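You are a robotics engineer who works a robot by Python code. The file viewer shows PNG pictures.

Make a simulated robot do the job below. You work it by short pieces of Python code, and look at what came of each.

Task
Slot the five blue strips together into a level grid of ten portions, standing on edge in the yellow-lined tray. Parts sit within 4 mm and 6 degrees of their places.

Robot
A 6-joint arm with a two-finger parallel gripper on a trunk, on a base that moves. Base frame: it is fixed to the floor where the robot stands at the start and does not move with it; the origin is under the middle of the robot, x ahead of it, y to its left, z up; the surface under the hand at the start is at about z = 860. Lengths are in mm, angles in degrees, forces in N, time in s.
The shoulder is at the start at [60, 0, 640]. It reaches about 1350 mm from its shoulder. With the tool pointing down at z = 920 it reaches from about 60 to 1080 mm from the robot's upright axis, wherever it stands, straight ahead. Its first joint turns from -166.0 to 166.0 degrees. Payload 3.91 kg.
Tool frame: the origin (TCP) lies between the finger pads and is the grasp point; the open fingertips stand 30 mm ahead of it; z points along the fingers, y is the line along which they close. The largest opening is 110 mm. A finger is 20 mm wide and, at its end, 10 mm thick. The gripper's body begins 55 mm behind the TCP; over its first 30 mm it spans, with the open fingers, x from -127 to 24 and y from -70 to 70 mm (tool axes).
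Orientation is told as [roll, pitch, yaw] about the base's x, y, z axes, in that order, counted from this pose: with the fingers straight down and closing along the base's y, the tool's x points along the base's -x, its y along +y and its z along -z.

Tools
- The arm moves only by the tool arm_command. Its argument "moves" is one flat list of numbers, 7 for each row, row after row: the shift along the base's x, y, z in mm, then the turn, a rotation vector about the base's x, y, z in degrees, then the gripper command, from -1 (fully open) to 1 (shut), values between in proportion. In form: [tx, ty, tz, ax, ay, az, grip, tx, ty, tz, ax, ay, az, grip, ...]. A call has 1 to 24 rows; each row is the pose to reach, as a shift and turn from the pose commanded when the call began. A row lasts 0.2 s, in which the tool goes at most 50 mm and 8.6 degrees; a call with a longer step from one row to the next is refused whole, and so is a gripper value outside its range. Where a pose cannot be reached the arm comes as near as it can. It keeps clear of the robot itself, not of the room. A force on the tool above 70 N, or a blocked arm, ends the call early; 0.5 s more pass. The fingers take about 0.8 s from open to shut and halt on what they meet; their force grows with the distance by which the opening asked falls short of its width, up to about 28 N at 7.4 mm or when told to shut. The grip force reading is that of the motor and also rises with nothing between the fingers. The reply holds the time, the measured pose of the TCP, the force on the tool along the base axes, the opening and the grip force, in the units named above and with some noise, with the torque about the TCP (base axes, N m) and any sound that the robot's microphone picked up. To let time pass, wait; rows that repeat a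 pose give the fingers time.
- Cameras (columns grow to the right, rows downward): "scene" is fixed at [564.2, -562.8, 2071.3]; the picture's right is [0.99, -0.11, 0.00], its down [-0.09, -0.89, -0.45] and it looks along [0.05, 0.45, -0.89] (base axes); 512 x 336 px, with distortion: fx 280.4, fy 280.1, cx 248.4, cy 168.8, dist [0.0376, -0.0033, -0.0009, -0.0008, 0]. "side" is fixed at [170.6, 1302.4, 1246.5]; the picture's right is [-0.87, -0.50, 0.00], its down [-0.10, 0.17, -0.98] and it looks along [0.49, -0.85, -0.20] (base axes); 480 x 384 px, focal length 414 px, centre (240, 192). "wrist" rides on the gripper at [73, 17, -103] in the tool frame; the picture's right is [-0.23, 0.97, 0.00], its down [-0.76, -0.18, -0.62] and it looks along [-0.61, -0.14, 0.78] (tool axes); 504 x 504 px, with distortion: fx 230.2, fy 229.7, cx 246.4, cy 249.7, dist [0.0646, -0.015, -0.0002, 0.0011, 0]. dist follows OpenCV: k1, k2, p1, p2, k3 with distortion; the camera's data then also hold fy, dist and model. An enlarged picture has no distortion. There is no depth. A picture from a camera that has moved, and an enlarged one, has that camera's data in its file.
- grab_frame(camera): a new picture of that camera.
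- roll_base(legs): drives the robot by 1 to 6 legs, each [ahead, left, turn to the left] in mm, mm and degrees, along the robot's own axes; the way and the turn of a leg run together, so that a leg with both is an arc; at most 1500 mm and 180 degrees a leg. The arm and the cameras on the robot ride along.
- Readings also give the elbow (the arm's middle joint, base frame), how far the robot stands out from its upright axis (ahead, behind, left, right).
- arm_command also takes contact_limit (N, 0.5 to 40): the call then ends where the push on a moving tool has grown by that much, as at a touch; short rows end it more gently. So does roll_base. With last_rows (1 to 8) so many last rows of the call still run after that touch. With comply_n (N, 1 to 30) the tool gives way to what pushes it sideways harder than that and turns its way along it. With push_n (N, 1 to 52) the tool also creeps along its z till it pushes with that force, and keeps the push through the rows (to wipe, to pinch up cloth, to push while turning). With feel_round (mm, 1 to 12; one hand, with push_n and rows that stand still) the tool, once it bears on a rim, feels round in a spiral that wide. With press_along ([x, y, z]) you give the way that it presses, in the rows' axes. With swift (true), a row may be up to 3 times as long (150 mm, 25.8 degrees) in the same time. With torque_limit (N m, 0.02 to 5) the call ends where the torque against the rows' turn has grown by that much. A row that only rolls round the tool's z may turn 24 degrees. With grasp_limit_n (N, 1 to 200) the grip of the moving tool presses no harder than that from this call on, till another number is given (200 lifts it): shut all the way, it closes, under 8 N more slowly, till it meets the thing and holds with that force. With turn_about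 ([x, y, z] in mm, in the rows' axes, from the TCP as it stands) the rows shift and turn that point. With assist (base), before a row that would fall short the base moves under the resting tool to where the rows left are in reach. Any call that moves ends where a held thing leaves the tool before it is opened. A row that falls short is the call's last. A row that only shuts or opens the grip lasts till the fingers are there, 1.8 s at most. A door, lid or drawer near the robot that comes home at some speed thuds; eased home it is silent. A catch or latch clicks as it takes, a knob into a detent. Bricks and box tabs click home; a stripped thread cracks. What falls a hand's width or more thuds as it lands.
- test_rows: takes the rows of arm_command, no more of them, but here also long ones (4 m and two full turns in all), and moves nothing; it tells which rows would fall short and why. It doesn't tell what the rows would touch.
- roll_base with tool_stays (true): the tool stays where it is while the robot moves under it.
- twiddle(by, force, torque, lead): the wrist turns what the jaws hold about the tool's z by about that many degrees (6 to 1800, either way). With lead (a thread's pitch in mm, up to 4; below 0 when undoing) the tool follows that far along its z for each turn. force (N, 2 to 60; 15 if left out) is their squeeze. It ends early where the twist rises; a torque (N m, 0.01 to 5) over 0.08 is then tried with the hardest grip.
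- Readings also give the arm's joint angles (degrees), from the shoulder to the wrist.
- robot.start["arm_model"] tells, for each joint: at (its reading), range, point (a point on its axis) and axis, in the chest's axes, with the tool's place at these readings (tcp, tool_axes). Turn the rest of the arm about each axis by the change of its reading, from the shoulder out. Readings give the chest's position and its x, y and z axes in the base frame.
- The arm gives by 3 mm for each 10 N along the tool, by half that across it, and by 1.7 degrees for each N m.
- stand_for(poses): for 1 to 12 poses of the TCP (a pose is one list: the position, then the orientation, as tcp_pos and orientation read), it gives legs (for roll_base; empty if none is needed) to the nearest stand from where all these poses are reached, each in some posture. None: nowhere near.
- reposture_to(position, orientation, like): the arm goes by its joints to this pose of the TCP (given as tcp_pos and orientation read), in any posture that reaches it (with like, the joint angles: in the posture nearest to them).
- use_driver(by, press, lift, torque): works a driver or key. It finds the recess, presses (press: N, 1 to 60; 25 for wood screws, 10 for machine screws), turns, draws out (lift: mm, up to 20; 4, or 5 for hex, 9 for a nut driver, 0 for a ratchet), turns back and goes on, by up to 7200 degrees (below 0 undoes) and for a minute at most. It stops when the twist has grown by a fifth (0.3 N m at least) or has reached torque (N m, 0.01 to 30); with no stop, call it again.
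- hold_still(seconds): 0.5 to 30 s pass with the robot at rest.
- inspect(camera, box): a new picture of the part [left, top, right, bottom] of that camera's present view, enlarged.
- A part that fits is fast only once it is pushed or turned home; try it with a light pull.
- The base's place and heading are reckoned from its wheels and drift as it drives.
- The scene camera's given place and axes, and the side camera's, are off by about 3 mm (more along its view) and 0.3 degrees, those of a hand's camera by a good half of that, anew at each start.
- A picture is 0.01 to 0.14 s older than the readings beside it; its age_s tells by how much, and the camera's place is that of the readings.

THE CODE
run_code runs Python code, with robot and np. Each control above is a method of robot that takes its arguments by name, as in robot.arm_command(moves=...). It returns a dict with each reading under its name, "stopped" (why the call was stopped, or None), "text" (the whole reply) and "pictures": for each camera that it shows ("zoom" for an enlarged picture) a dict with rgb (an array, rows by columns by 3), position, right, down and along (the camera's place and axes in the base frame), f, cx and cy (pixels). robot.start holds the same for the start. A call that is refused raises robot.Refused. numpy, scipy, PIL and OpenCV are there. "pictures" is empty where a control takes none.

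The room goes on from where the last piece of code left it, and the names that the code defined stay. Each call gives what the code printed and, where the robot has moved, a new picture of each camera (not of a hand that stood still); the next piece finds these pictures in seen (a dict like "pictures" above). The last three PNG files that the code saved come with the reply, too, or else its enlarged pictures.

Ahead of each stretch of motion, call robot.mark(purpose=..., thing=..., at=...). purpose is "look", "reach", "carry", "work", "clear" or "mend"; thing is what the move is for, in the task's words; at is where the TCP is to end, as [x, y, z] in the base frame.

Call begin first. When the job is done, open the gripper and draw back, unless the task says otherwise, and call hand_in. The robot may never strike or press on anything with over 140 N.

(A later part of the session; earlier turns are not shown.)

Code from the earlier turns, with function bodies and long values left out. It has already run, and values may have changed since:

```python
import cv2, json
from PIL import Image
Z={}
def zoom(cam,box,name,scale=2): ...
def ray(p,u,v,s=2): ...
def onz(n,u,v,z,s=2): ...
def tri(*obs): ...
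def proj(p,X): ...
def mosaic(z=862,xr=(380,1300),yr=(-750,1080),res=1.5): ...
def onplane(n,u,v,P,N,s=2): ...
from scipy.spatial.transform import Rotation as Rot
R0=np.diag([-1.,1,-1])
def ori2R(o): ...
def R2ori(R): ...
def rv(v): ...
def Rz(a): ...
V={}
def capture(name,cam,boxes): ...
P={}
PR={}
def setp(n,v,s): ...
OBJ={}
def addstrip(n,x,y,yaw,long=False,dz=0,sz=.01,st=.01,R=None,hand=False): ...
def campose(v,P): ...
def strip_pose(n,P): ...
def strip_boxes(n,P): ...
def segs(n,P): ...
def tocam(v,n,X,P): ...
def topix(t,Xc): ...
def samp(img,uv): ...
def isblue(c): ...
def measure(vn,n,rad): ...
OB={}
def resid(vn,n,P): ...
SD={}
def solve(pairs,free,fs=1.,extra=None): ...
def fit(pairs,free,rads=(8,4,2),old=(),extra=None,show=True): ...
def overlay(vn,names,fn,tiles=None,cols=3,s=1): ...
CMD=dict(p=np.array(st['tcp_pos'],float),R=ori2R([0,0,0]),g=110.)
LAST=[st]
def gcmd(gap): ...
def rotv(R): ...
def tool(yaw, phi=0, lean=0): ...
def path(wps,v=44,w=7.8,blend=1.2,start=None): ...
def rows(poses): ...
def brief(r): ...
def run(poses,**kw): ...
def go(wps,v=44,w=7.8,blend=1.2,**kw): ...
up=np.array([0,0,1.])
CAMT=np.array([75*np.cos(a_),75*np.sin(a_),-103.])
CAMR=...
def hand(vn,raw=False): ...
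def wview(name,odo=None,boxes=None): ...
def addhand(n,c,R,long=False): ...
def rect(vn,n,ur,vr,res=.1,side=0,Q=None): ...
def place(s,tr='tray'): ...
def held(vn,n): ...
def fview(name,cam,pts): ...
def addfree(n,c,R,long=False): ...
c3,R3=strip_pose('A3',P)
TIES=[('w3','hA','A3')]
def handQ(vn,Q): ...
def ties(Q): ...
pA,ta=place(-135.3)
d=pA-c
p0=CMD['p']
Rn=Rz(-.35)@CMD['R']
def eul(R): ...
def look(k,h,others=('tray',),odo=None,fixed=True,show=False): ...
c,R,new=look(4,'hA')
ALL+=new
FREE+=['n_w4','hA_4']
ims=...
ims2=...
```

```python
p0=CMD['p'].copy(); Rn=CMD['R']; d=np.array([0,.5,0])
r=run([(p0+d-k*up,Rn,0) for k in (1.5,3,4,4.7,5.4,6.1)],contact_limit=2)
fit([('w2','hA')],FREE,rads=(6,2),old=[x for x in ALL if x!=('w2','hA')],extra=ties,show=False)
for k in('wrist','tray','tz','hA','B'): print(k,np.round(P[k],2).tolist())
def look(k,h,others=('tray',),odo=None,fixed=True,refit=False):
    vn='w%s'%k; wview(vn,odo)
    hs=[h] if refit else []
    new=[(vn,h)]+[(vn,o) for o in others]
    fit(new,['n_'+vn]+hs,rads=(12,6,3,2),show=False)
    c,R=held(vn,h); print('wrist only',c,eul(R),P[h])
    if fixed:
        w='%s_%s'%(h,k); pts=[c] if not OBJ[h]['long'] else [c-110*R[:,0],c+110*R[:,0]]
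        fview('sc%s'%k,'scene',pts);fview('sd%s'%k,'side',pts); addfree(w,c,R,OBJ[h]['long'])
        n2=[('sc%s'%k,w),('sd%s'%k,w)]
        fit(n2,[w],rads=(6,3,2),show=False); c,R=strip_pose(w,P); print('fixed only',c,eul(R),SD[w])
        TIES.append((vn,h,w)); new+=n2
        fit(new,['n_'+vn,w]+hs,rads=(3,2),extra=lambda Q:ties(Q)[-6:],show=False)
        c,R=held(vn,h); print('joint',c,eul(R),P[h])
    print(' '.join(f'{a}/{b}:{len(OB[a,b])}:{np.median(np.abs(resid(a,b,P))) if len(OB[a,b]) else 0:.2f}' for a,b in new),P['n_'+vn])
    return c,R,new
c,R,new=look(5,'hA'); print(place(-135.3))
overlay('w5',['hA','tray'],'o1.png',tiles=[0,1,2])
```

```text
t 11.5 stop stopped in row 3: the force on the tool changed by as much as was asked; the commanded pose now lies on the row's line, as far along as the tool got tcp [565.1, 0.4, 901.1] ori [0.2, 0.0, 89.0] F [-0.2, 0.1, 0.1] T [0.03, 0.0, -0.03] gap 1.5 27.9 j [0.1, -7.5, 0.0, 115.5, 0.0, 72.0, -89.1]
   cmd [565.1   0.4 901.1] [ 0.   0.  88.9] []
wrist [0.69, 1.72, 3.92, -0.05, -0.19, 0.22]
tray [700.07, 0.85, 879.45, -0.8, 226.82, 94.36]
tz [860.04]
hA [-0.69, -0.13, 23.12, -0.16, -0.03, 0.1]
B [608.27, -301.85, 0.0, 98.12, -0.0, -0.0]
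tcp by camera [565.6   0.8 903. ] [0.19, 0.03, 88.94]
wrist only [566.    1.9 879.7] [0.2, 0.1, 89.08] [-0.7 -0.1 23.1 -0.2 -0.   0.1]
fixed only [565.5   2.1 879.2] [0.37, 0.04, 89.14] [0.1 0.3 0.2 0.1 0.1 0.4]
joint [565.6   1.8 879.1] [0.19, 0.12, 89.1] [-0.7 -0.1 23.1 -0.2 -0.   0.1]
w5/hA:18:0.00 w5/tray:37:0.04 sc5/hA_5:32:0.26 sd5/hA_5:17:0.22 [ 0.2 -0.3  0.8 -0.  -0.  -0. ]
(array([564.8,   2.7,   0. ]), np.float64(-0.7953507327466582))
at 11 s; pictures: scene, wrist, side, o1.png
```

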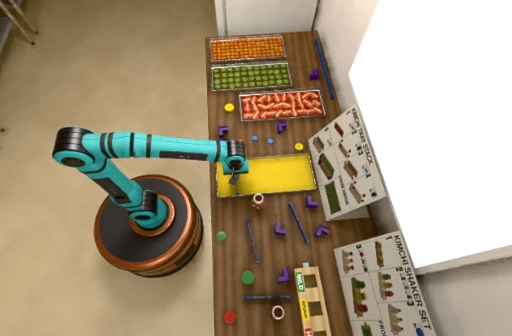

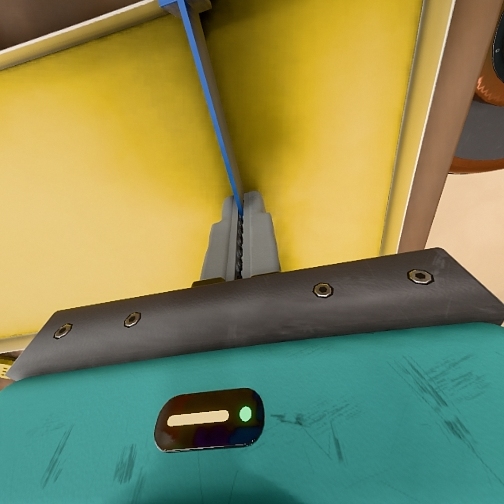

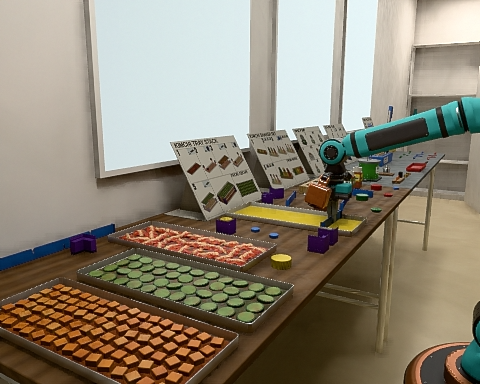

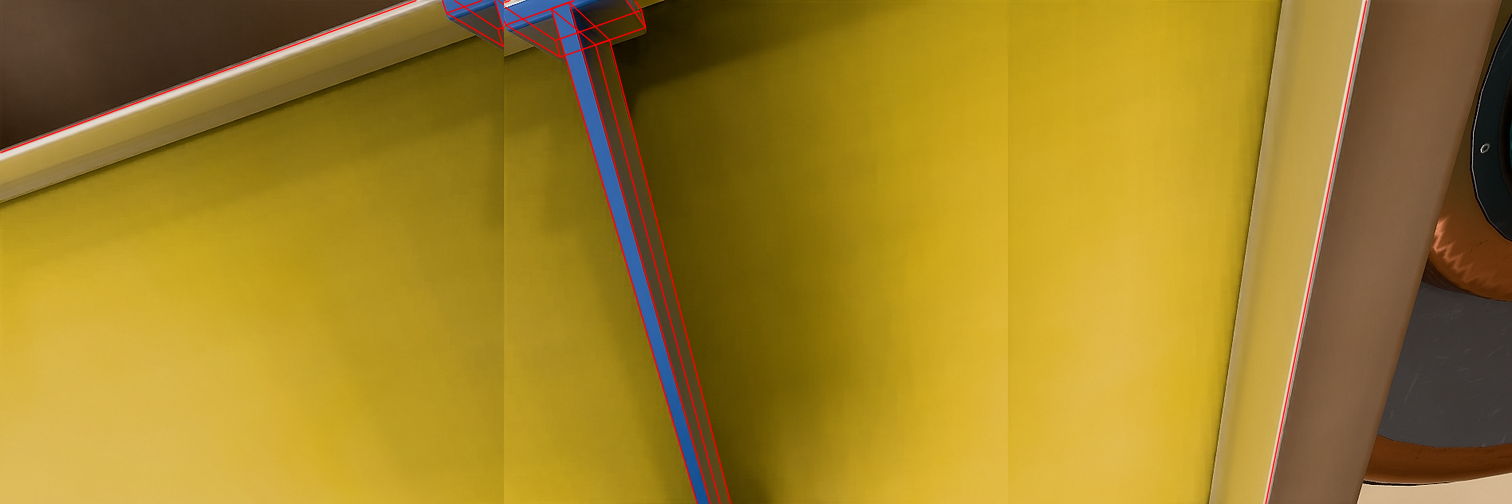

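```python
def run(poses,**kw):
    for i in range(0,len(poses),24):
        c=poses[i:i+24]; bias=np.array(LAST[-1]['tcp_pos'])-CMD['p']
        r=robot.arm_command(moves=rows(c),**kw); LAST.append(r)
        if r['stopped']:
            W=[(CMD['p'],CMD['R'],CMD['g'])]+list(c); q=np.array(r['tcp_pos'])-bias; Rq=ori2R(r['orientation']); best=None
            for a,b in zip(W,W[1:]):
                for f in np.linspace(0,1,21):
                    p=a[0]+f*(b[0]-a[0]);R=rv(f*rotv(b[1]@a[1].T))@a[1]
                    e=np.linalg.norm(p-q)+np.linalg.norm(rotv(R@Rq.T))
                    if best is None or e<best[0]: best=(e,p,R,b[2])
            CMD.update(p=best[1],R=best[2],g=best[3]); brief(r); return r
        CMD.update(p=c[-1][0].copy(),R=c[-1][1].copy(),g=c[-1][2])
    brief(r); return r
CMD['p']=np.array([565.6,-1.0,900.3])
p0=CMD['p'].copy();Rn=CMD['R']
robot.mark(purpose='clear',thing='first short blue strip',at=p0.tolist())
run([(p0,Rn,16)])
b=P['B']; gB=np.array([b[0]+.8,b[1]-1.2,896.])
robot.mark(purpose='reach',thing='second short blue strip',at=gB.tolist())
ps=path([(p0+58*up,Rn,24),([572,-150,972],tool(94),30),(gB+58*up,tool(b[3]),30),(gB,tool(b[3]),20)],v=40,blend=.7)
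ps.append((gB,tool(b[3]),0))
r=run(ps)
wview('w6'); addhand('hB',[0,0,23],R0.copy())
hp,hR=hand('w6'); cw,Rw=strip_pose('B',P); e=hR.T@(cw-hp); print('expected',e)
PR['hB']=(np.array([e[0],0,e[2],0,0,0]),np.array([1,.25,.7,.15,.15,.2]))
fit([('w6','hB')],['hB'],rads=(12,6,2))
fview('sc6','scene',[[565,3,880]]);fview('sd6','side',[[565,3,880]])
addstrip('A1',565.6,1.8,89.1,dz=4,sz=2)
fit([('sc6','A1'),('sd6','A1')],['A1'])
overlay('w6',['hB'],'o1.png',tiles=[0,1,4]);overlay('sc6',['A1','tray'],'o2.png',cols=1,s=2)
```

```text
t 12.0 stop None tcp [565.0, 0.5, 900.9] ori [0.2, 0.0, 89.0] F [-0.2, 1.1, 0.9] T [-0.01, 0.01, -0.02] gap 16.6 0.2 j [0.1, -7.4, 0.0, 115.5, 0.0, 72.0, -89.1]
   cmd [565.6  -1.  900.3] [ 0.   0.  88.9] ['mean force: [0.3, 0.0, 0.17]']
t 16.3 stop None tcp [609.0, -303.4, 896.0] ori [-0.1, -0.1, 97.7] F [-0.1, -0.7, 0.5] T [0.0, -0.01, 0.0] gap 1.8 27.6 j [29.0, 4.1, 0.0, 103.8, 0.2, 71.9, -126.9]
   cmd [ 609.1 -303.   896. ] [ 0.   0.  98.1] []
tcp by camera [ 607.5 -300.4  895.9] [-0.03, -0.13, 97.83]
expected [ 1.6 -0.5 20.9]
w6/hB:20:0.04
hB [-0.9, -0.15, 20.86, -0.18, -0.01, 0.05] +- [0.1, 0.12, 0.63, 0.06, 0.15, 0.19]
sc6/A1:13:0.21 sd6/A1:31:0.02
A1 [565.58, 2.21, 4.0, 89.18, -0.0, -0.0] +- [0.1, 0.26, 0.11, 0.05, 0.01, 0.01]
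at 16 s; pictures: scene, wrist, side, o1.png, o2.png
```

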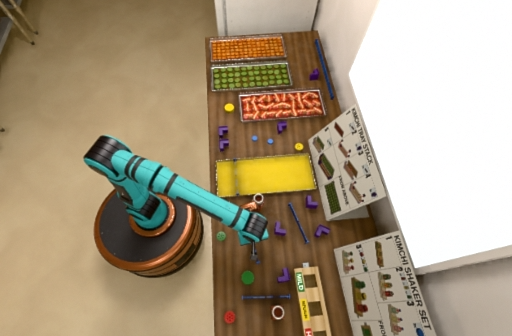

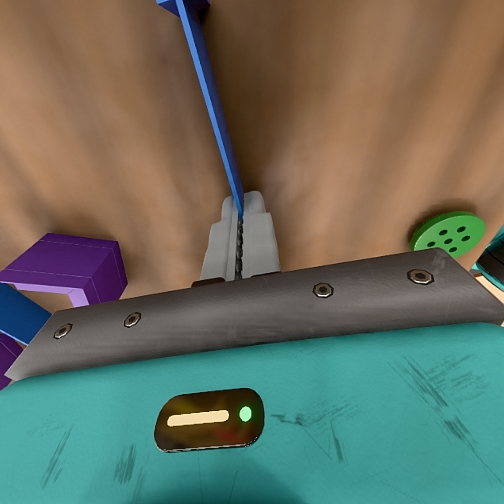

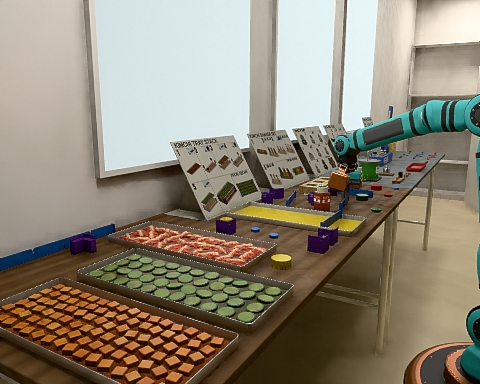

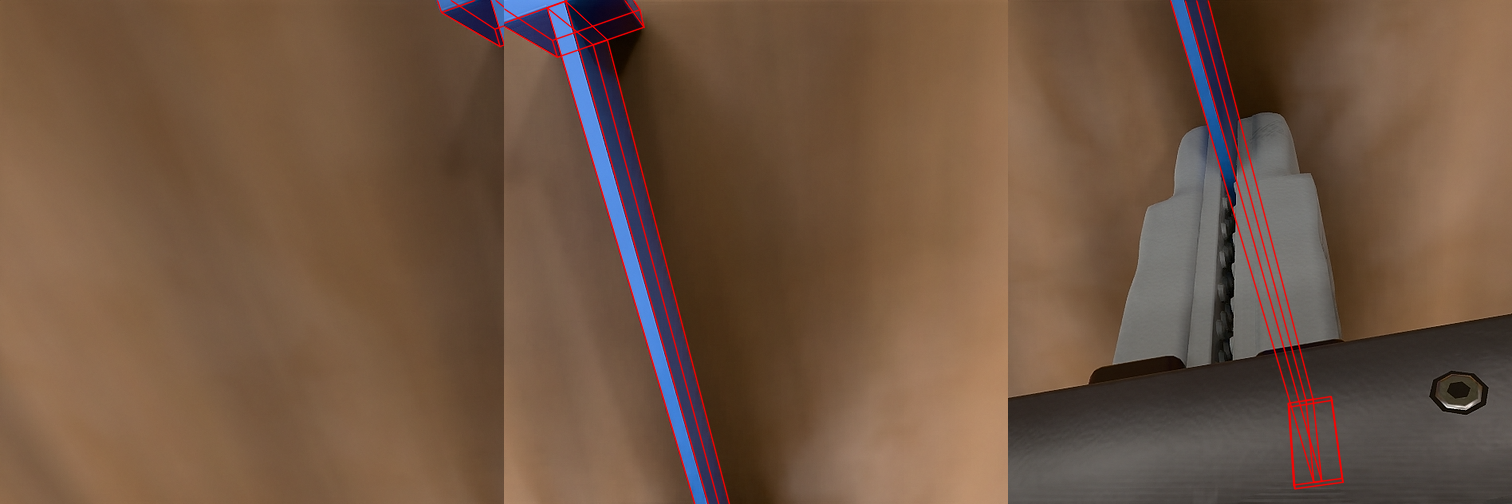

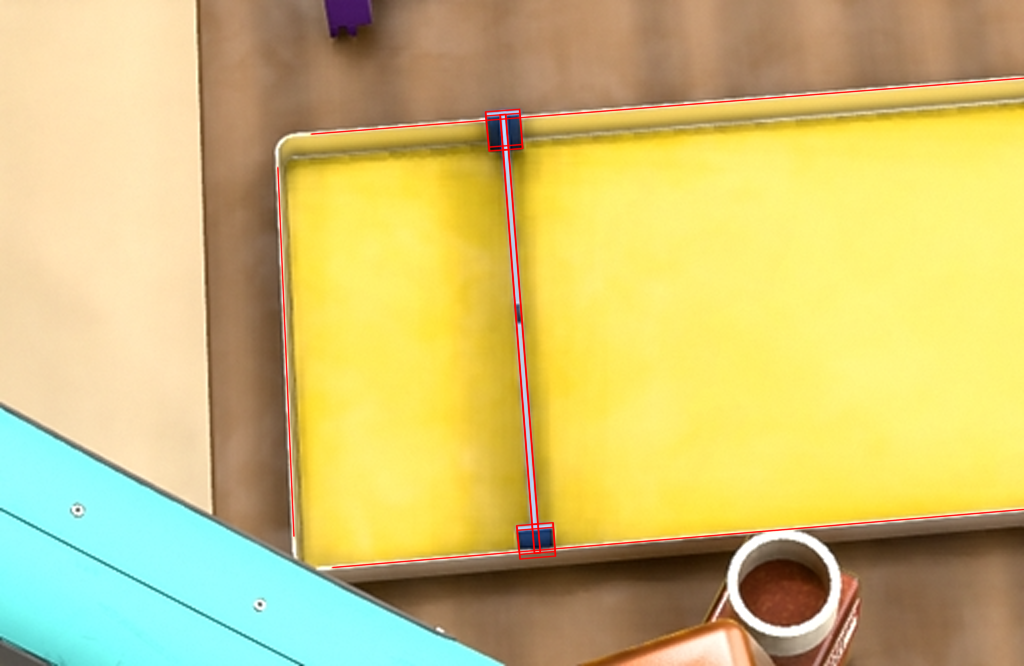

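```python
print('jar top',tri(('t2',109,634),('st2',331,78)))
pB,ta=place(45.8)
robot.mark(purpose='carry',thing='second short blue strip',at=(pB+900*up).tolist())
p0=CMD['p'].copy(); bias=np.array([.8,-3,0])
r=go([(p0+55*up,CMD['R'],0),([635,-262,1003],tool(95),0),([730,-40,1003],tool(ta+90),0),(pB+bias+955*up,tool(ta+90),0),(pB+bias+922*up,tool(ta+90),0)],v=42,blend=.9)
c,R,new=look(7,'hB',others=('tray','A1')); print(pB,ta)
overlay('sc7',['hB_7','tray'],'o2.png',cols=1,s=2)
```

```text
jar top (array([ 650.6, -144.7,  964. ]), array([0.9, 0.9]))
t 20.2 stop None tcp [746.2, -1.4, 922.4] ori [0.0, 0.1, 89.0] F [0.3, 0.6, -0.6] T [0.03, 0.01, 0.0] gap 1.8 28.1 j [0.0, 9.0, 0.0, 95.0, -0.1, 75.7, -89.0]
   cmd [746.7  -2.8 922. ] [ 0.   0.  89.2] []
tcp by camera [745.8   1.2 924.3] [-0.12, 0.16, 88.99]
wrist only [745.3   2.2 902.6] [-0.09, 0.21, 89.12] [-0.9 -0.1 20.9 -0.2 -0.   0.1]
fixed only [745.7   1.6 902.3] [-0.25, 0.28, 89.12] [0.1 0.2 0.1 0.1 0.1 0.5]
joint [745.4   2.1 902.6] [-0.06, 0.2, 89.15] [-0.9 -0.1 20.9 -0.2 -0.   0.1]
w7/hB:19:0.25 w7/tray:30:0.25 w7/A1:23:0.01 sc7/hB_7:14:0.48 sd7/hB_7:34:0.26 [ 0.6 -0.6  0.7 -0.   0.   0.1]
[745.9   0.2   0. ] -0.7953507327466582
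at 20 s; pictures: scene, wrist, side, o2.png
```

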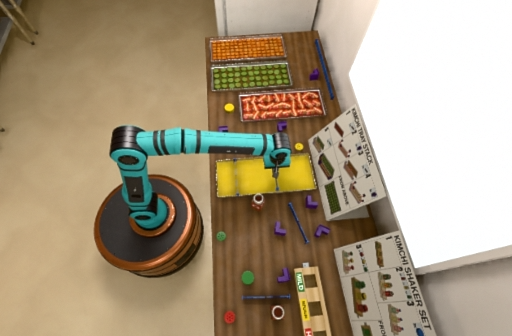

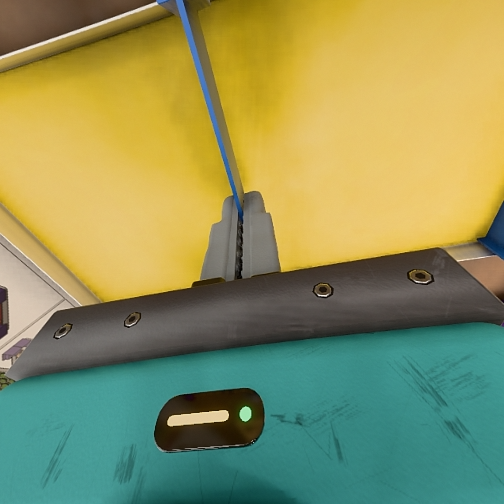

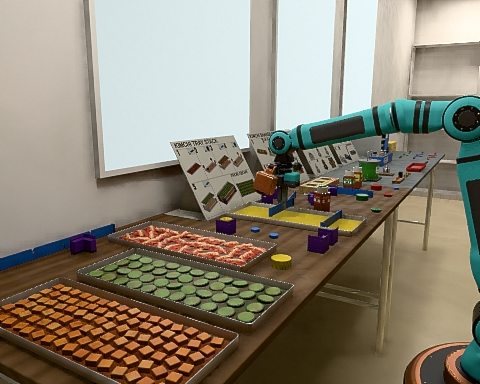

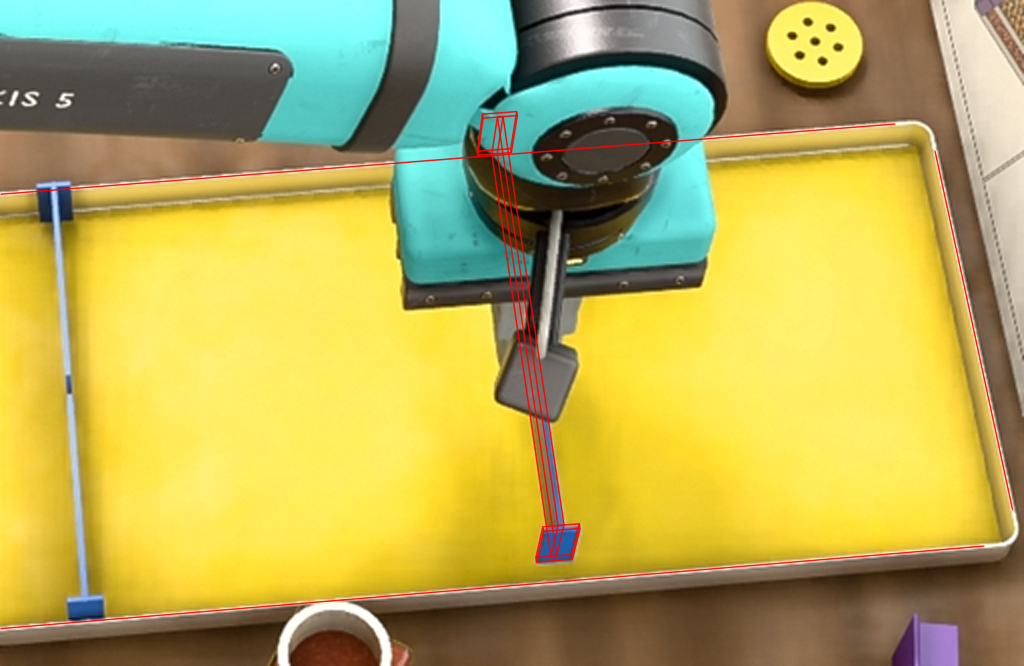

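```python
p0=CMD['p'].copy(); Rn=Rz(.05)@CMD['R']; d=np.array([.3,-1.5,0])
r=run([(p0+d-k*up,Rn,0) for k in (3,8,13,18,21,22.5,23.5,24.3,25.1,26)],contact_limit=2)
c,R,new=look(8,'hB',others=('tray','A1')); print(pB,ta)
def compare(cam,box,old,fn):
    p=robot.inspect(camera=cam,box=box)['pictures']['zoom']
    a=Z[old]['rgb'].astype(int);b=p['rgb'].astype(int)
    Image.fromarray(np.hstack([a,b,np.clip(np.abs(a-b)*2,0,255)]).astype(np.uint8)).save(fn)
compare('side',[310,165,390,229],'s3','o1.png')
overlay('sc8',['hB_8','tray'],'o2.png',cols=1,s=2)
```

```text
t 21.6 stop stopped in row 4: the force on the tool changed by as much as was asked; the commanded pose now lies on the row's line, as far along as the tool got tcp [746.0, -3.7, 913.8] ori [0.0, 0.1, 89.0] F [0.3, -0.6, 0.3] T [0.0, 0.01, 0.0] gap 1.8 28.4 j [0.3, 9.2, 0.0, 95.6, -0.1, 74.9, -89.3]
   cmd [747.   -4.3 913.5] [ 0.   0.  89.3] []
tcp by camera [746.3  -2.5 914.4] [-0.06, 0.13, 88.85]
wrist only [746.   -1.8 894.4] [-0.09, 0.17, 89.09] [-0.9 -0.1 20.9 -0.2 -0.   0.1]
fixed only [746.5  -2.3 894. ] [-0.2, 1.41, 89.15] [0.1 0.2 0.1 0.1 0.1 0.5]
joint [746.3  -1.8 894.4] [-0.04, 0.2, 89.13] [-0.9 -0.1 20.9 -0.2 -0.   0.1]
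w8/hB:19:0.75 w8/tray:29:0.20 w8/A1:15:0.14 sc8/hB_8:14:0.51 sd8/hB_8:29:0.28 [ 0.1  0.4 -0.7  0.   0.1 -0.1]
[745.9   0.2   0. ] -0.7953507327466582
at 22 s; pictures: scene, wrist, side, o1.png, o2.png
```

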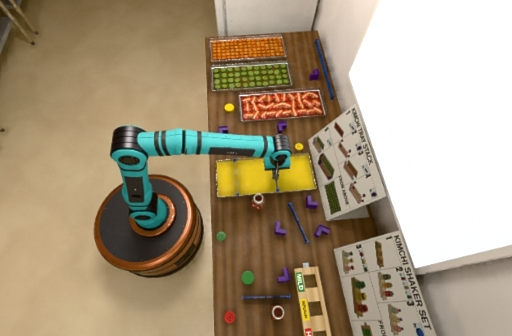

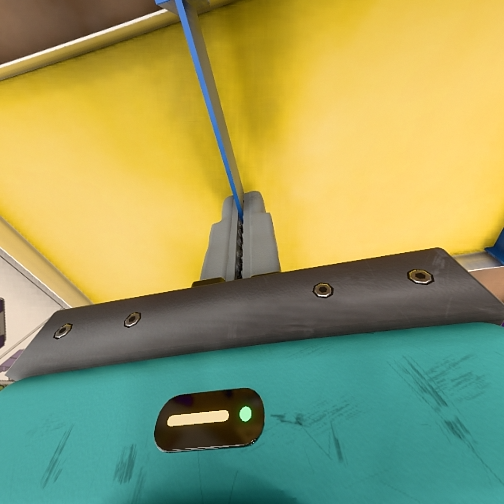

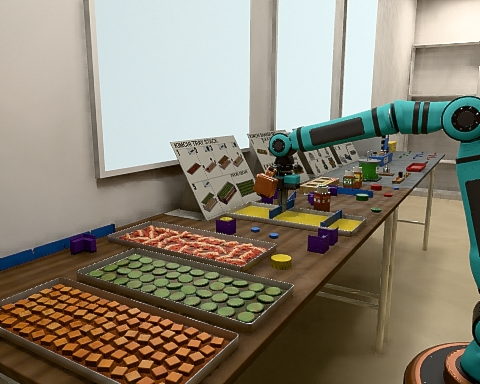

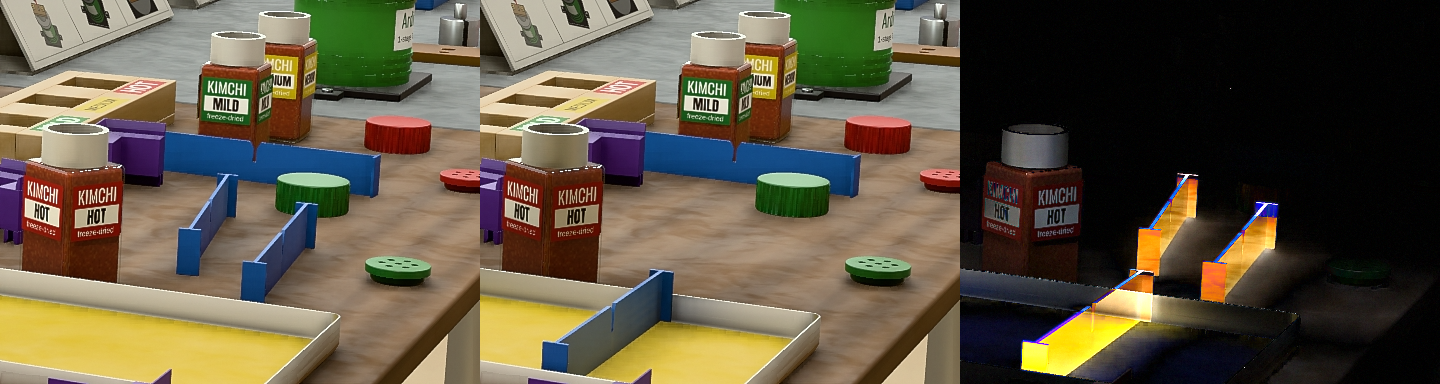

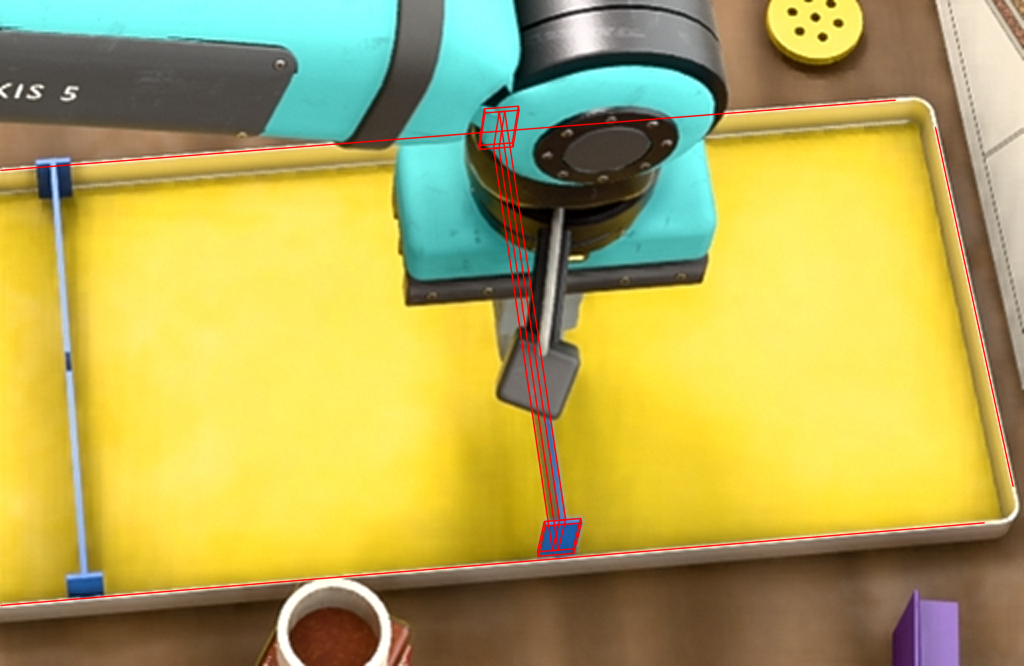

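```python
p0=CMD['p'].copy(); Rn=rv([1.2,0,0])@CMD['R']; d=np.array([-.2,1.2,0])
r=run([(p0+.5*d+.5*up,CMD['R'],0),(p0+d+.5*up,CMD['R'],0)]+[(p0+d-k*up,Rn,0) for k in (1,4,8,11)],contact_limit=2)
PR['hB'][1][5]=2;P['hB'][5]=-1.2
c,R,new=look(9,'hB',others=('tray','A1')); print(pB,ta)
```

```text
t 23.1 stop stopped in row 5: the force on the tool changed by as much as was asked; the commanded pose now lies on the row's line, as far along as the tool got tcp [746.5, -2.5, 913.3] ori [-0.1, -0.8, 88.9] F [-0.1, -0.6, 0.9] T [-0.02, 0.0, 0.05] gap 1.8 27.9 j [0.5, 9.2, 0.0, 95.6, 0.9, 74.8, -89.8]
   cmd [746.8  -3.1 913. ] [ 0.  -0.8 89.3] []
tcp by camera [745.4  -1.9 914.5] [-0.16, -0.79, 88.92]
wrist only [745.6  -0.3 894.1] [-0.17, -2.03, 89.08] [-0.9 -0.1 20.9 -0.2 -0.  -1.2]
fixed only [746.3  -0.8 893.8] [-0.38, 0.81, 89.18] [0.1 0.2 0.1 0.1 0.1 0.5]
joint [746.   -0.4 894.1] [-0.1, -2.03, 89.13] [-0.9 -0.1 20.9 -0.2 -0.  -1.2]
w9/hB:9:1.00 w9/tray:28:0.14 w9/A1:15:0.15 sc9/hB_9:10:0.72 sd9/hB_9:16:0.19 [-0.4  0.5 -0.1 -0.   0.1  0. ]
[745.9   0.2   0. ] -0.7953507327466582
at 23 s; pictures: scene, wrist, side, 146_zoom.png, 147_zoom.png, 148_zoom.png
```

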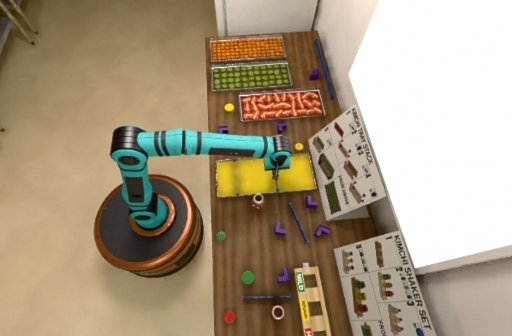

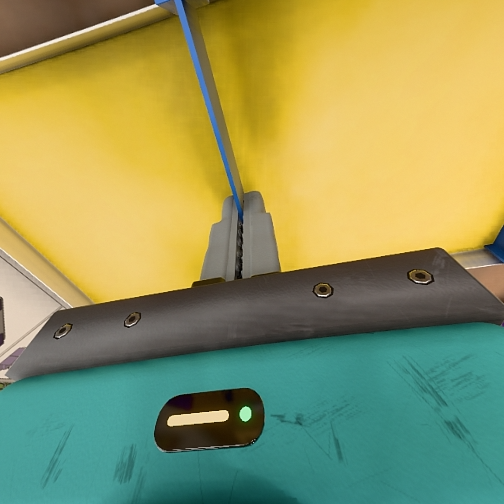

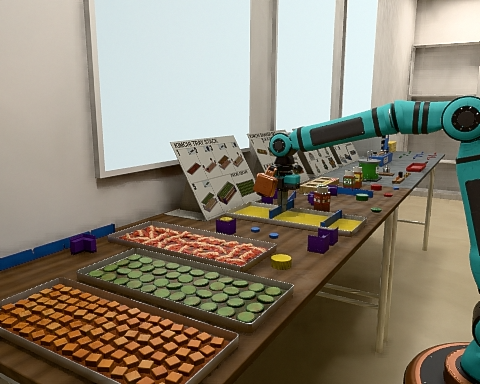

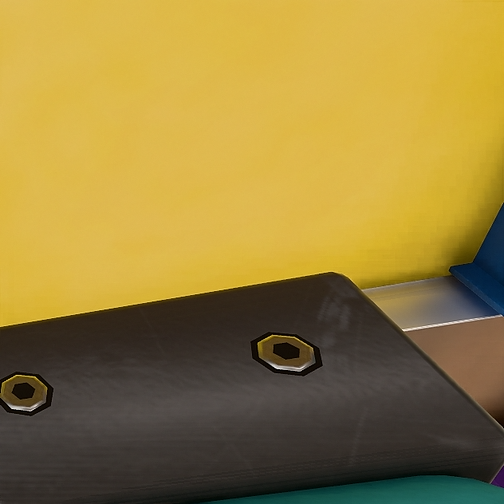

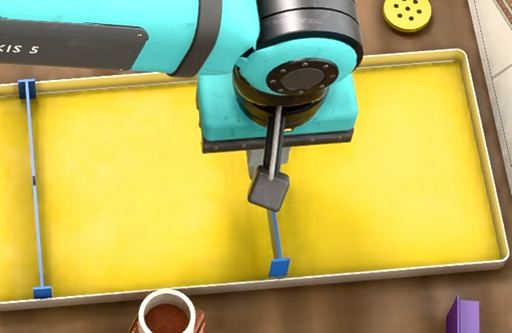

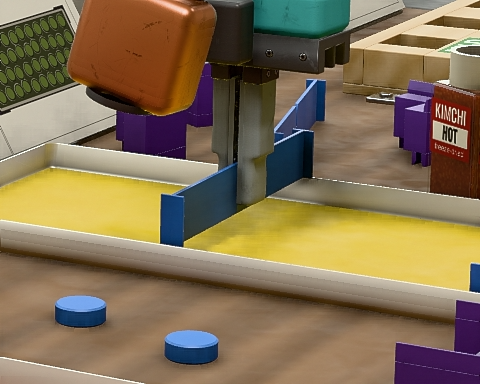

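```python
P['hB'][5]=1.5
fit([('sc9','hB_9'),('sd9','hB_9'),('w9','hB_9'),('w9','tray'),('w9','A1')],['hB_9','n_w9'],rads=(8,4,2))
c,R=strip_pose('hB_9',P);print(c,eul(R), 'ends bottom',c-90.85*R[:,0]-15*R[:,2],c+90.85*R[:,0]-15*R[:,2])
print(P['shape'].tolist(),P['tray'])
zoom('wrist',[140,0,230,90],'o1')
overlay('sd9',['hB_9','tray'],'o2.png',cols=1,s=3)
t=V['sc9']['tiles'][0]['rgb'].astype(np.uint8)
Image.fromarray(np.vstack([cv2.resize(t[240:310,10:310],None,fx=5,fy=5,interpolation=cv2.INTER_CUBIC),cv2.resize(t[60:130,10:310],None,fx=5,fy=5,interpolation=cv2.INTER_CUBIC)])).save('o3.png')
```

```text
sc9/hB_9:13:0.08 sd9/hB_9:35:0.16 w9/hB_9:20:0.05 w9/tray:28:0.19 w9/A1:15:0.17
hB_9 [746.23, -0.91, 18.87, 0.07, -2.79, -0.7] +- [0.09, 0.08, 0.12, 0.04, 0.1, 0.42]
n_w9 [-0.48, 0.55, -0.12, -0.02, 0.07, 0.02] +- [0.17, 0.21, 0.03, 0.06, 0.03, 0.02]
[746.2  -0.9 893.8] [-0.92, 0.75, 89.16] ends bottom [745.1 -91.9 880. ] [747.8  89.7 877.7]
[181.54595384467027, 446.234553391772, 29.852547355237476, 2.251470797358657, 13.76352357053663, 1.8681550245773104] [700.1   0.8 879.4  -0.8 226.8  94.4]
o1 5.79 times; it has an f, cx and cy of its own (504, 504, 3) 1331.9 595.4 1387.0
at 23 s; pictures: o1.png, o2.png, o3.png
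```

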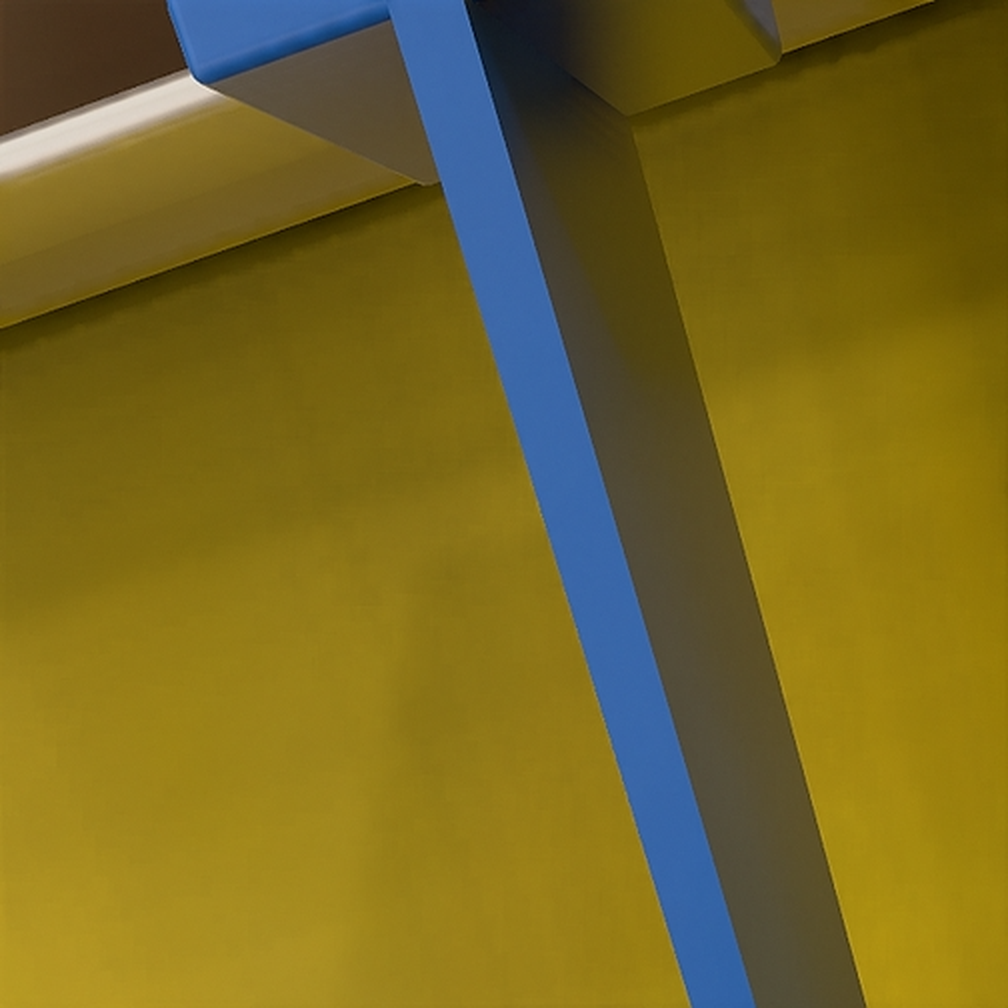

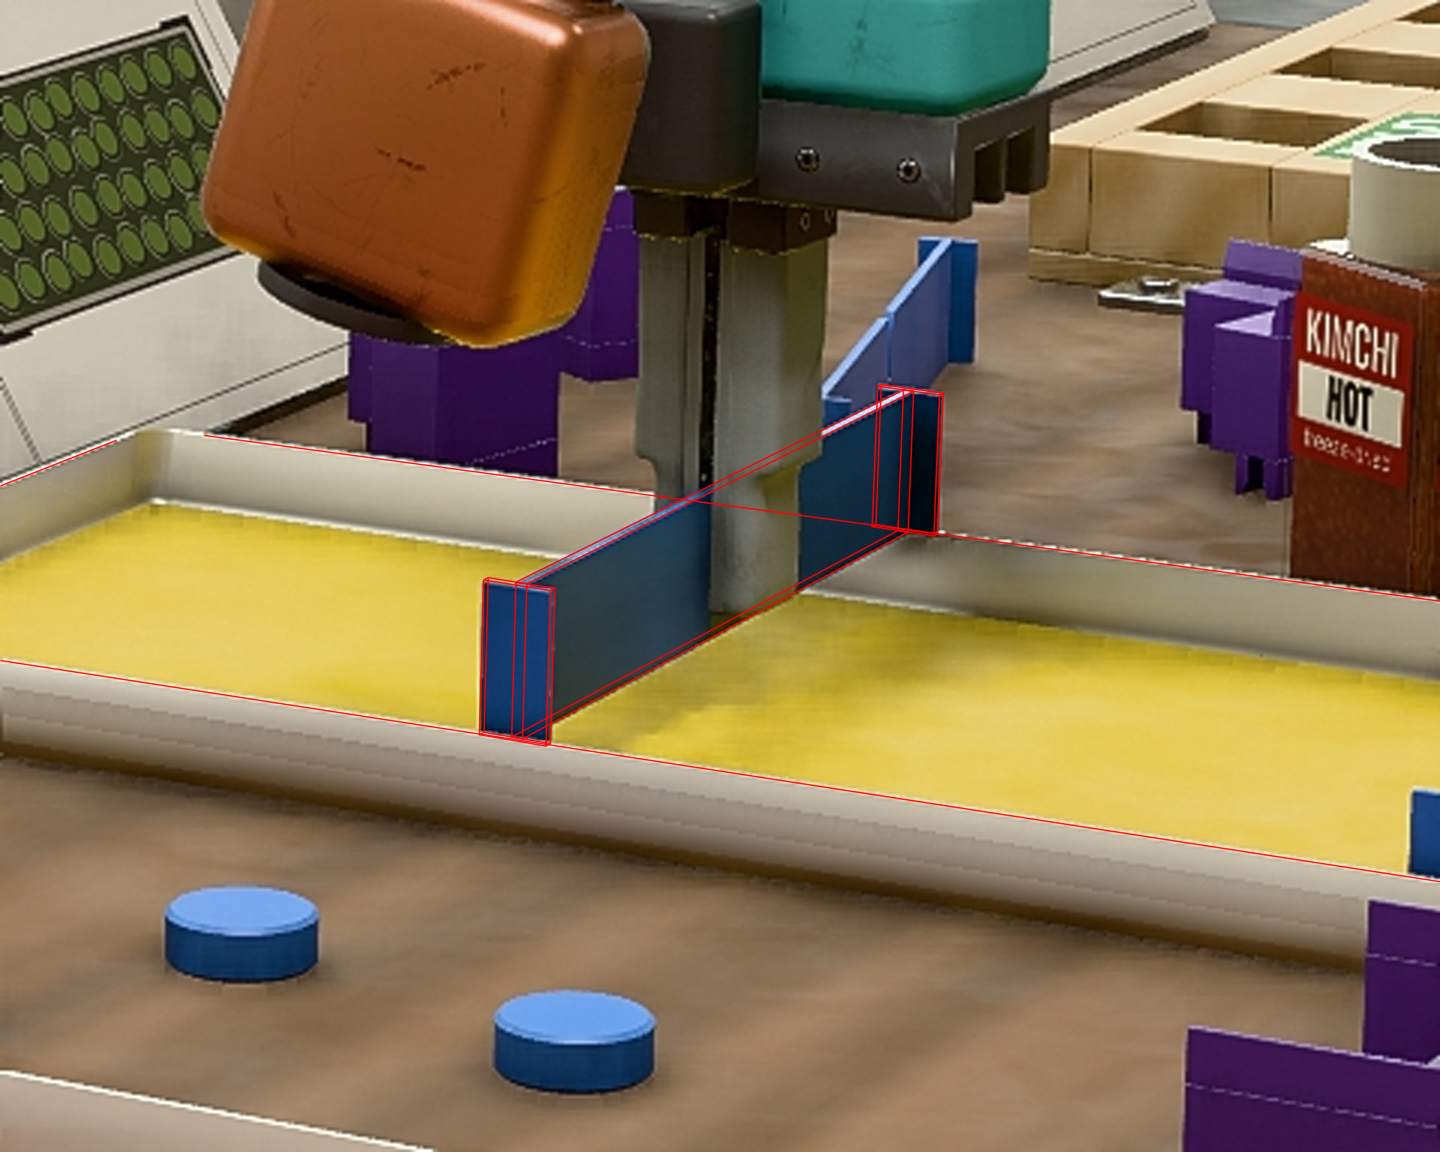

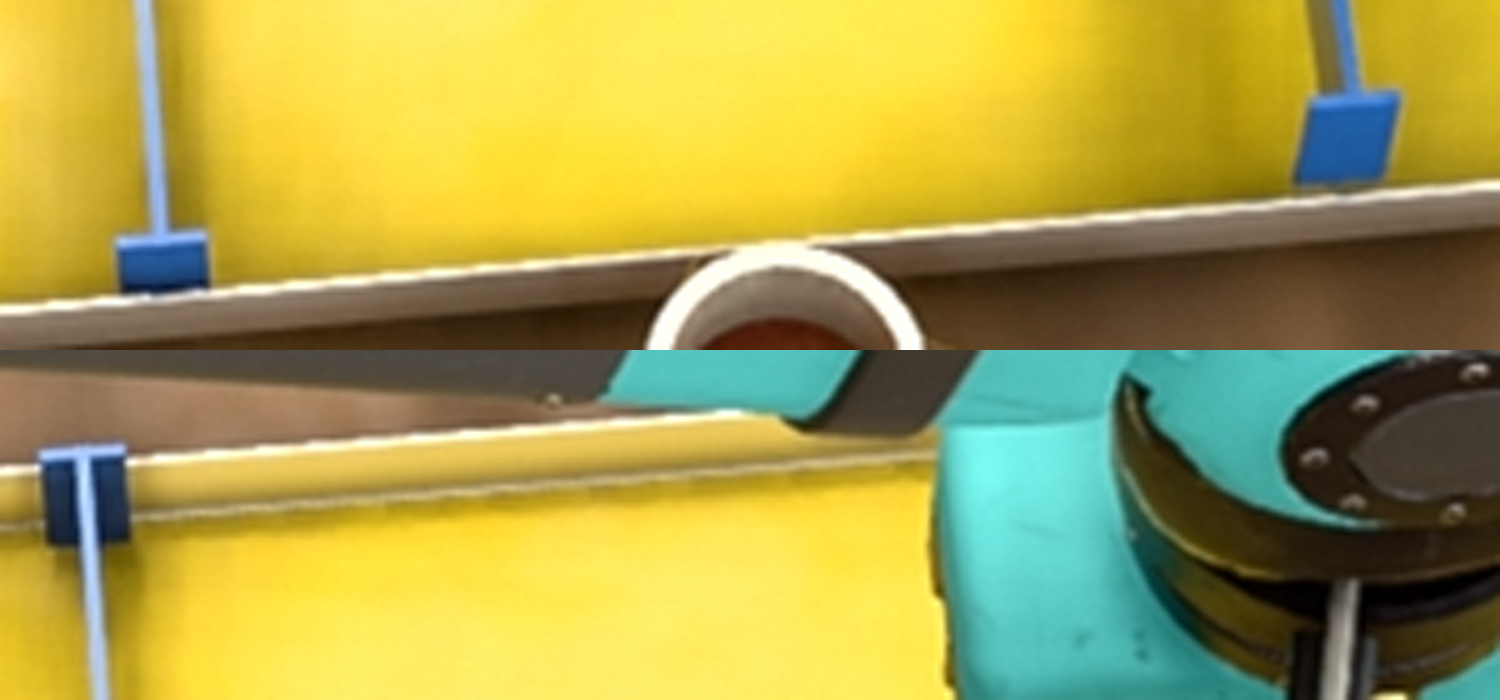

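```python
p0=CMD['p'].copy(); Rn=rv([.7,0,0])@CMD['R']; d=np.array([0,1.4,0])
r=run([(p0+.5*d+.4*up,CMD['R'],0),(p0+d+.4*up,CMD['R'],0),(p0+d-1*up,CMD['R'],0),(p0+d-4*up,CMD['R'],0)]+[(p0+d-[0,.3,k],Rn,0) for k in (8,11.5,13.5,14.5,15.3,16.1,17)],contact_limit=2.5)
def lookfree(k,n,others,c0,R0_,long=False,odo=None,rads=(12,6,3,2),pts=None):
    wview('w%s'%k,odo)
    pts=pts or ([c0] if not long else [c0-110*R0_[:,0],c0+110*R0_[:,0]])
    fview('sc%s'%k,'scene',pts);fview('sd%s'%k,'side',pts); addfree(n,c0,R0_,long)
    new=[('w%s'%k,o) for o in others]+[(v+str(k),n) for v in('w','sc','sd')]
    fit(new,[n,'n_w%s'%k],rads=rads)
    c,R=strip_pose(n,P);print(n,c,eul(R)); return c,R
c,R=lookfree(10,'B10',['tray','A1'],pB+(CMD['p'][2]-19.3)*up,Rz(89.2))
overlay('sd10',['B10','tray'],'o2.png',cols=1,s=2)
```

```text
t 25.7 stop stopped in row 11: the force on the tool changed by as much as was asked; the commanded pose now lies on the row's line, as far along as the tool got tcp [746.2, -1.9, 898.9] ori [-0.1, -1.7, 89.0] F [0.3, -0.1, 0.3] T [-0.09, -0.01, -0.01] gap 1.8 28.5 j [0.7, 9.5, 0.0, 96.9, 1.8, 73.4, -90.2]
   cmd [746.8  -2.  898.6] [ 0.  -1.5 89.3] []
tcp by camera [745.8  -1.4 900.7] [-0.14, -1.61, 88.96]
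w10/tray:26:0.19 w10/A1:1:0.47 w10/B10:20:0.01 sc10/B10:8:0.12 sd10/B10:18:0.07
B10 [745.86, 0.04, 4.02, -0.08, -0.01, 0.07] +- [0.21, 0.1, 0.14, 0.05, 0.1, 0.97]
n_w10 [0.14, 0.02, 1.04, 0.0, 0.03, 0.02] +- [0.18, 0.23, 0.08, 0.07, 0.04, 0.02]
B10 [745.9   0.  879. ] [0.07, 0.01, 89.12]
at 26 s; pictures: scene, wrist, side, o2.png
```

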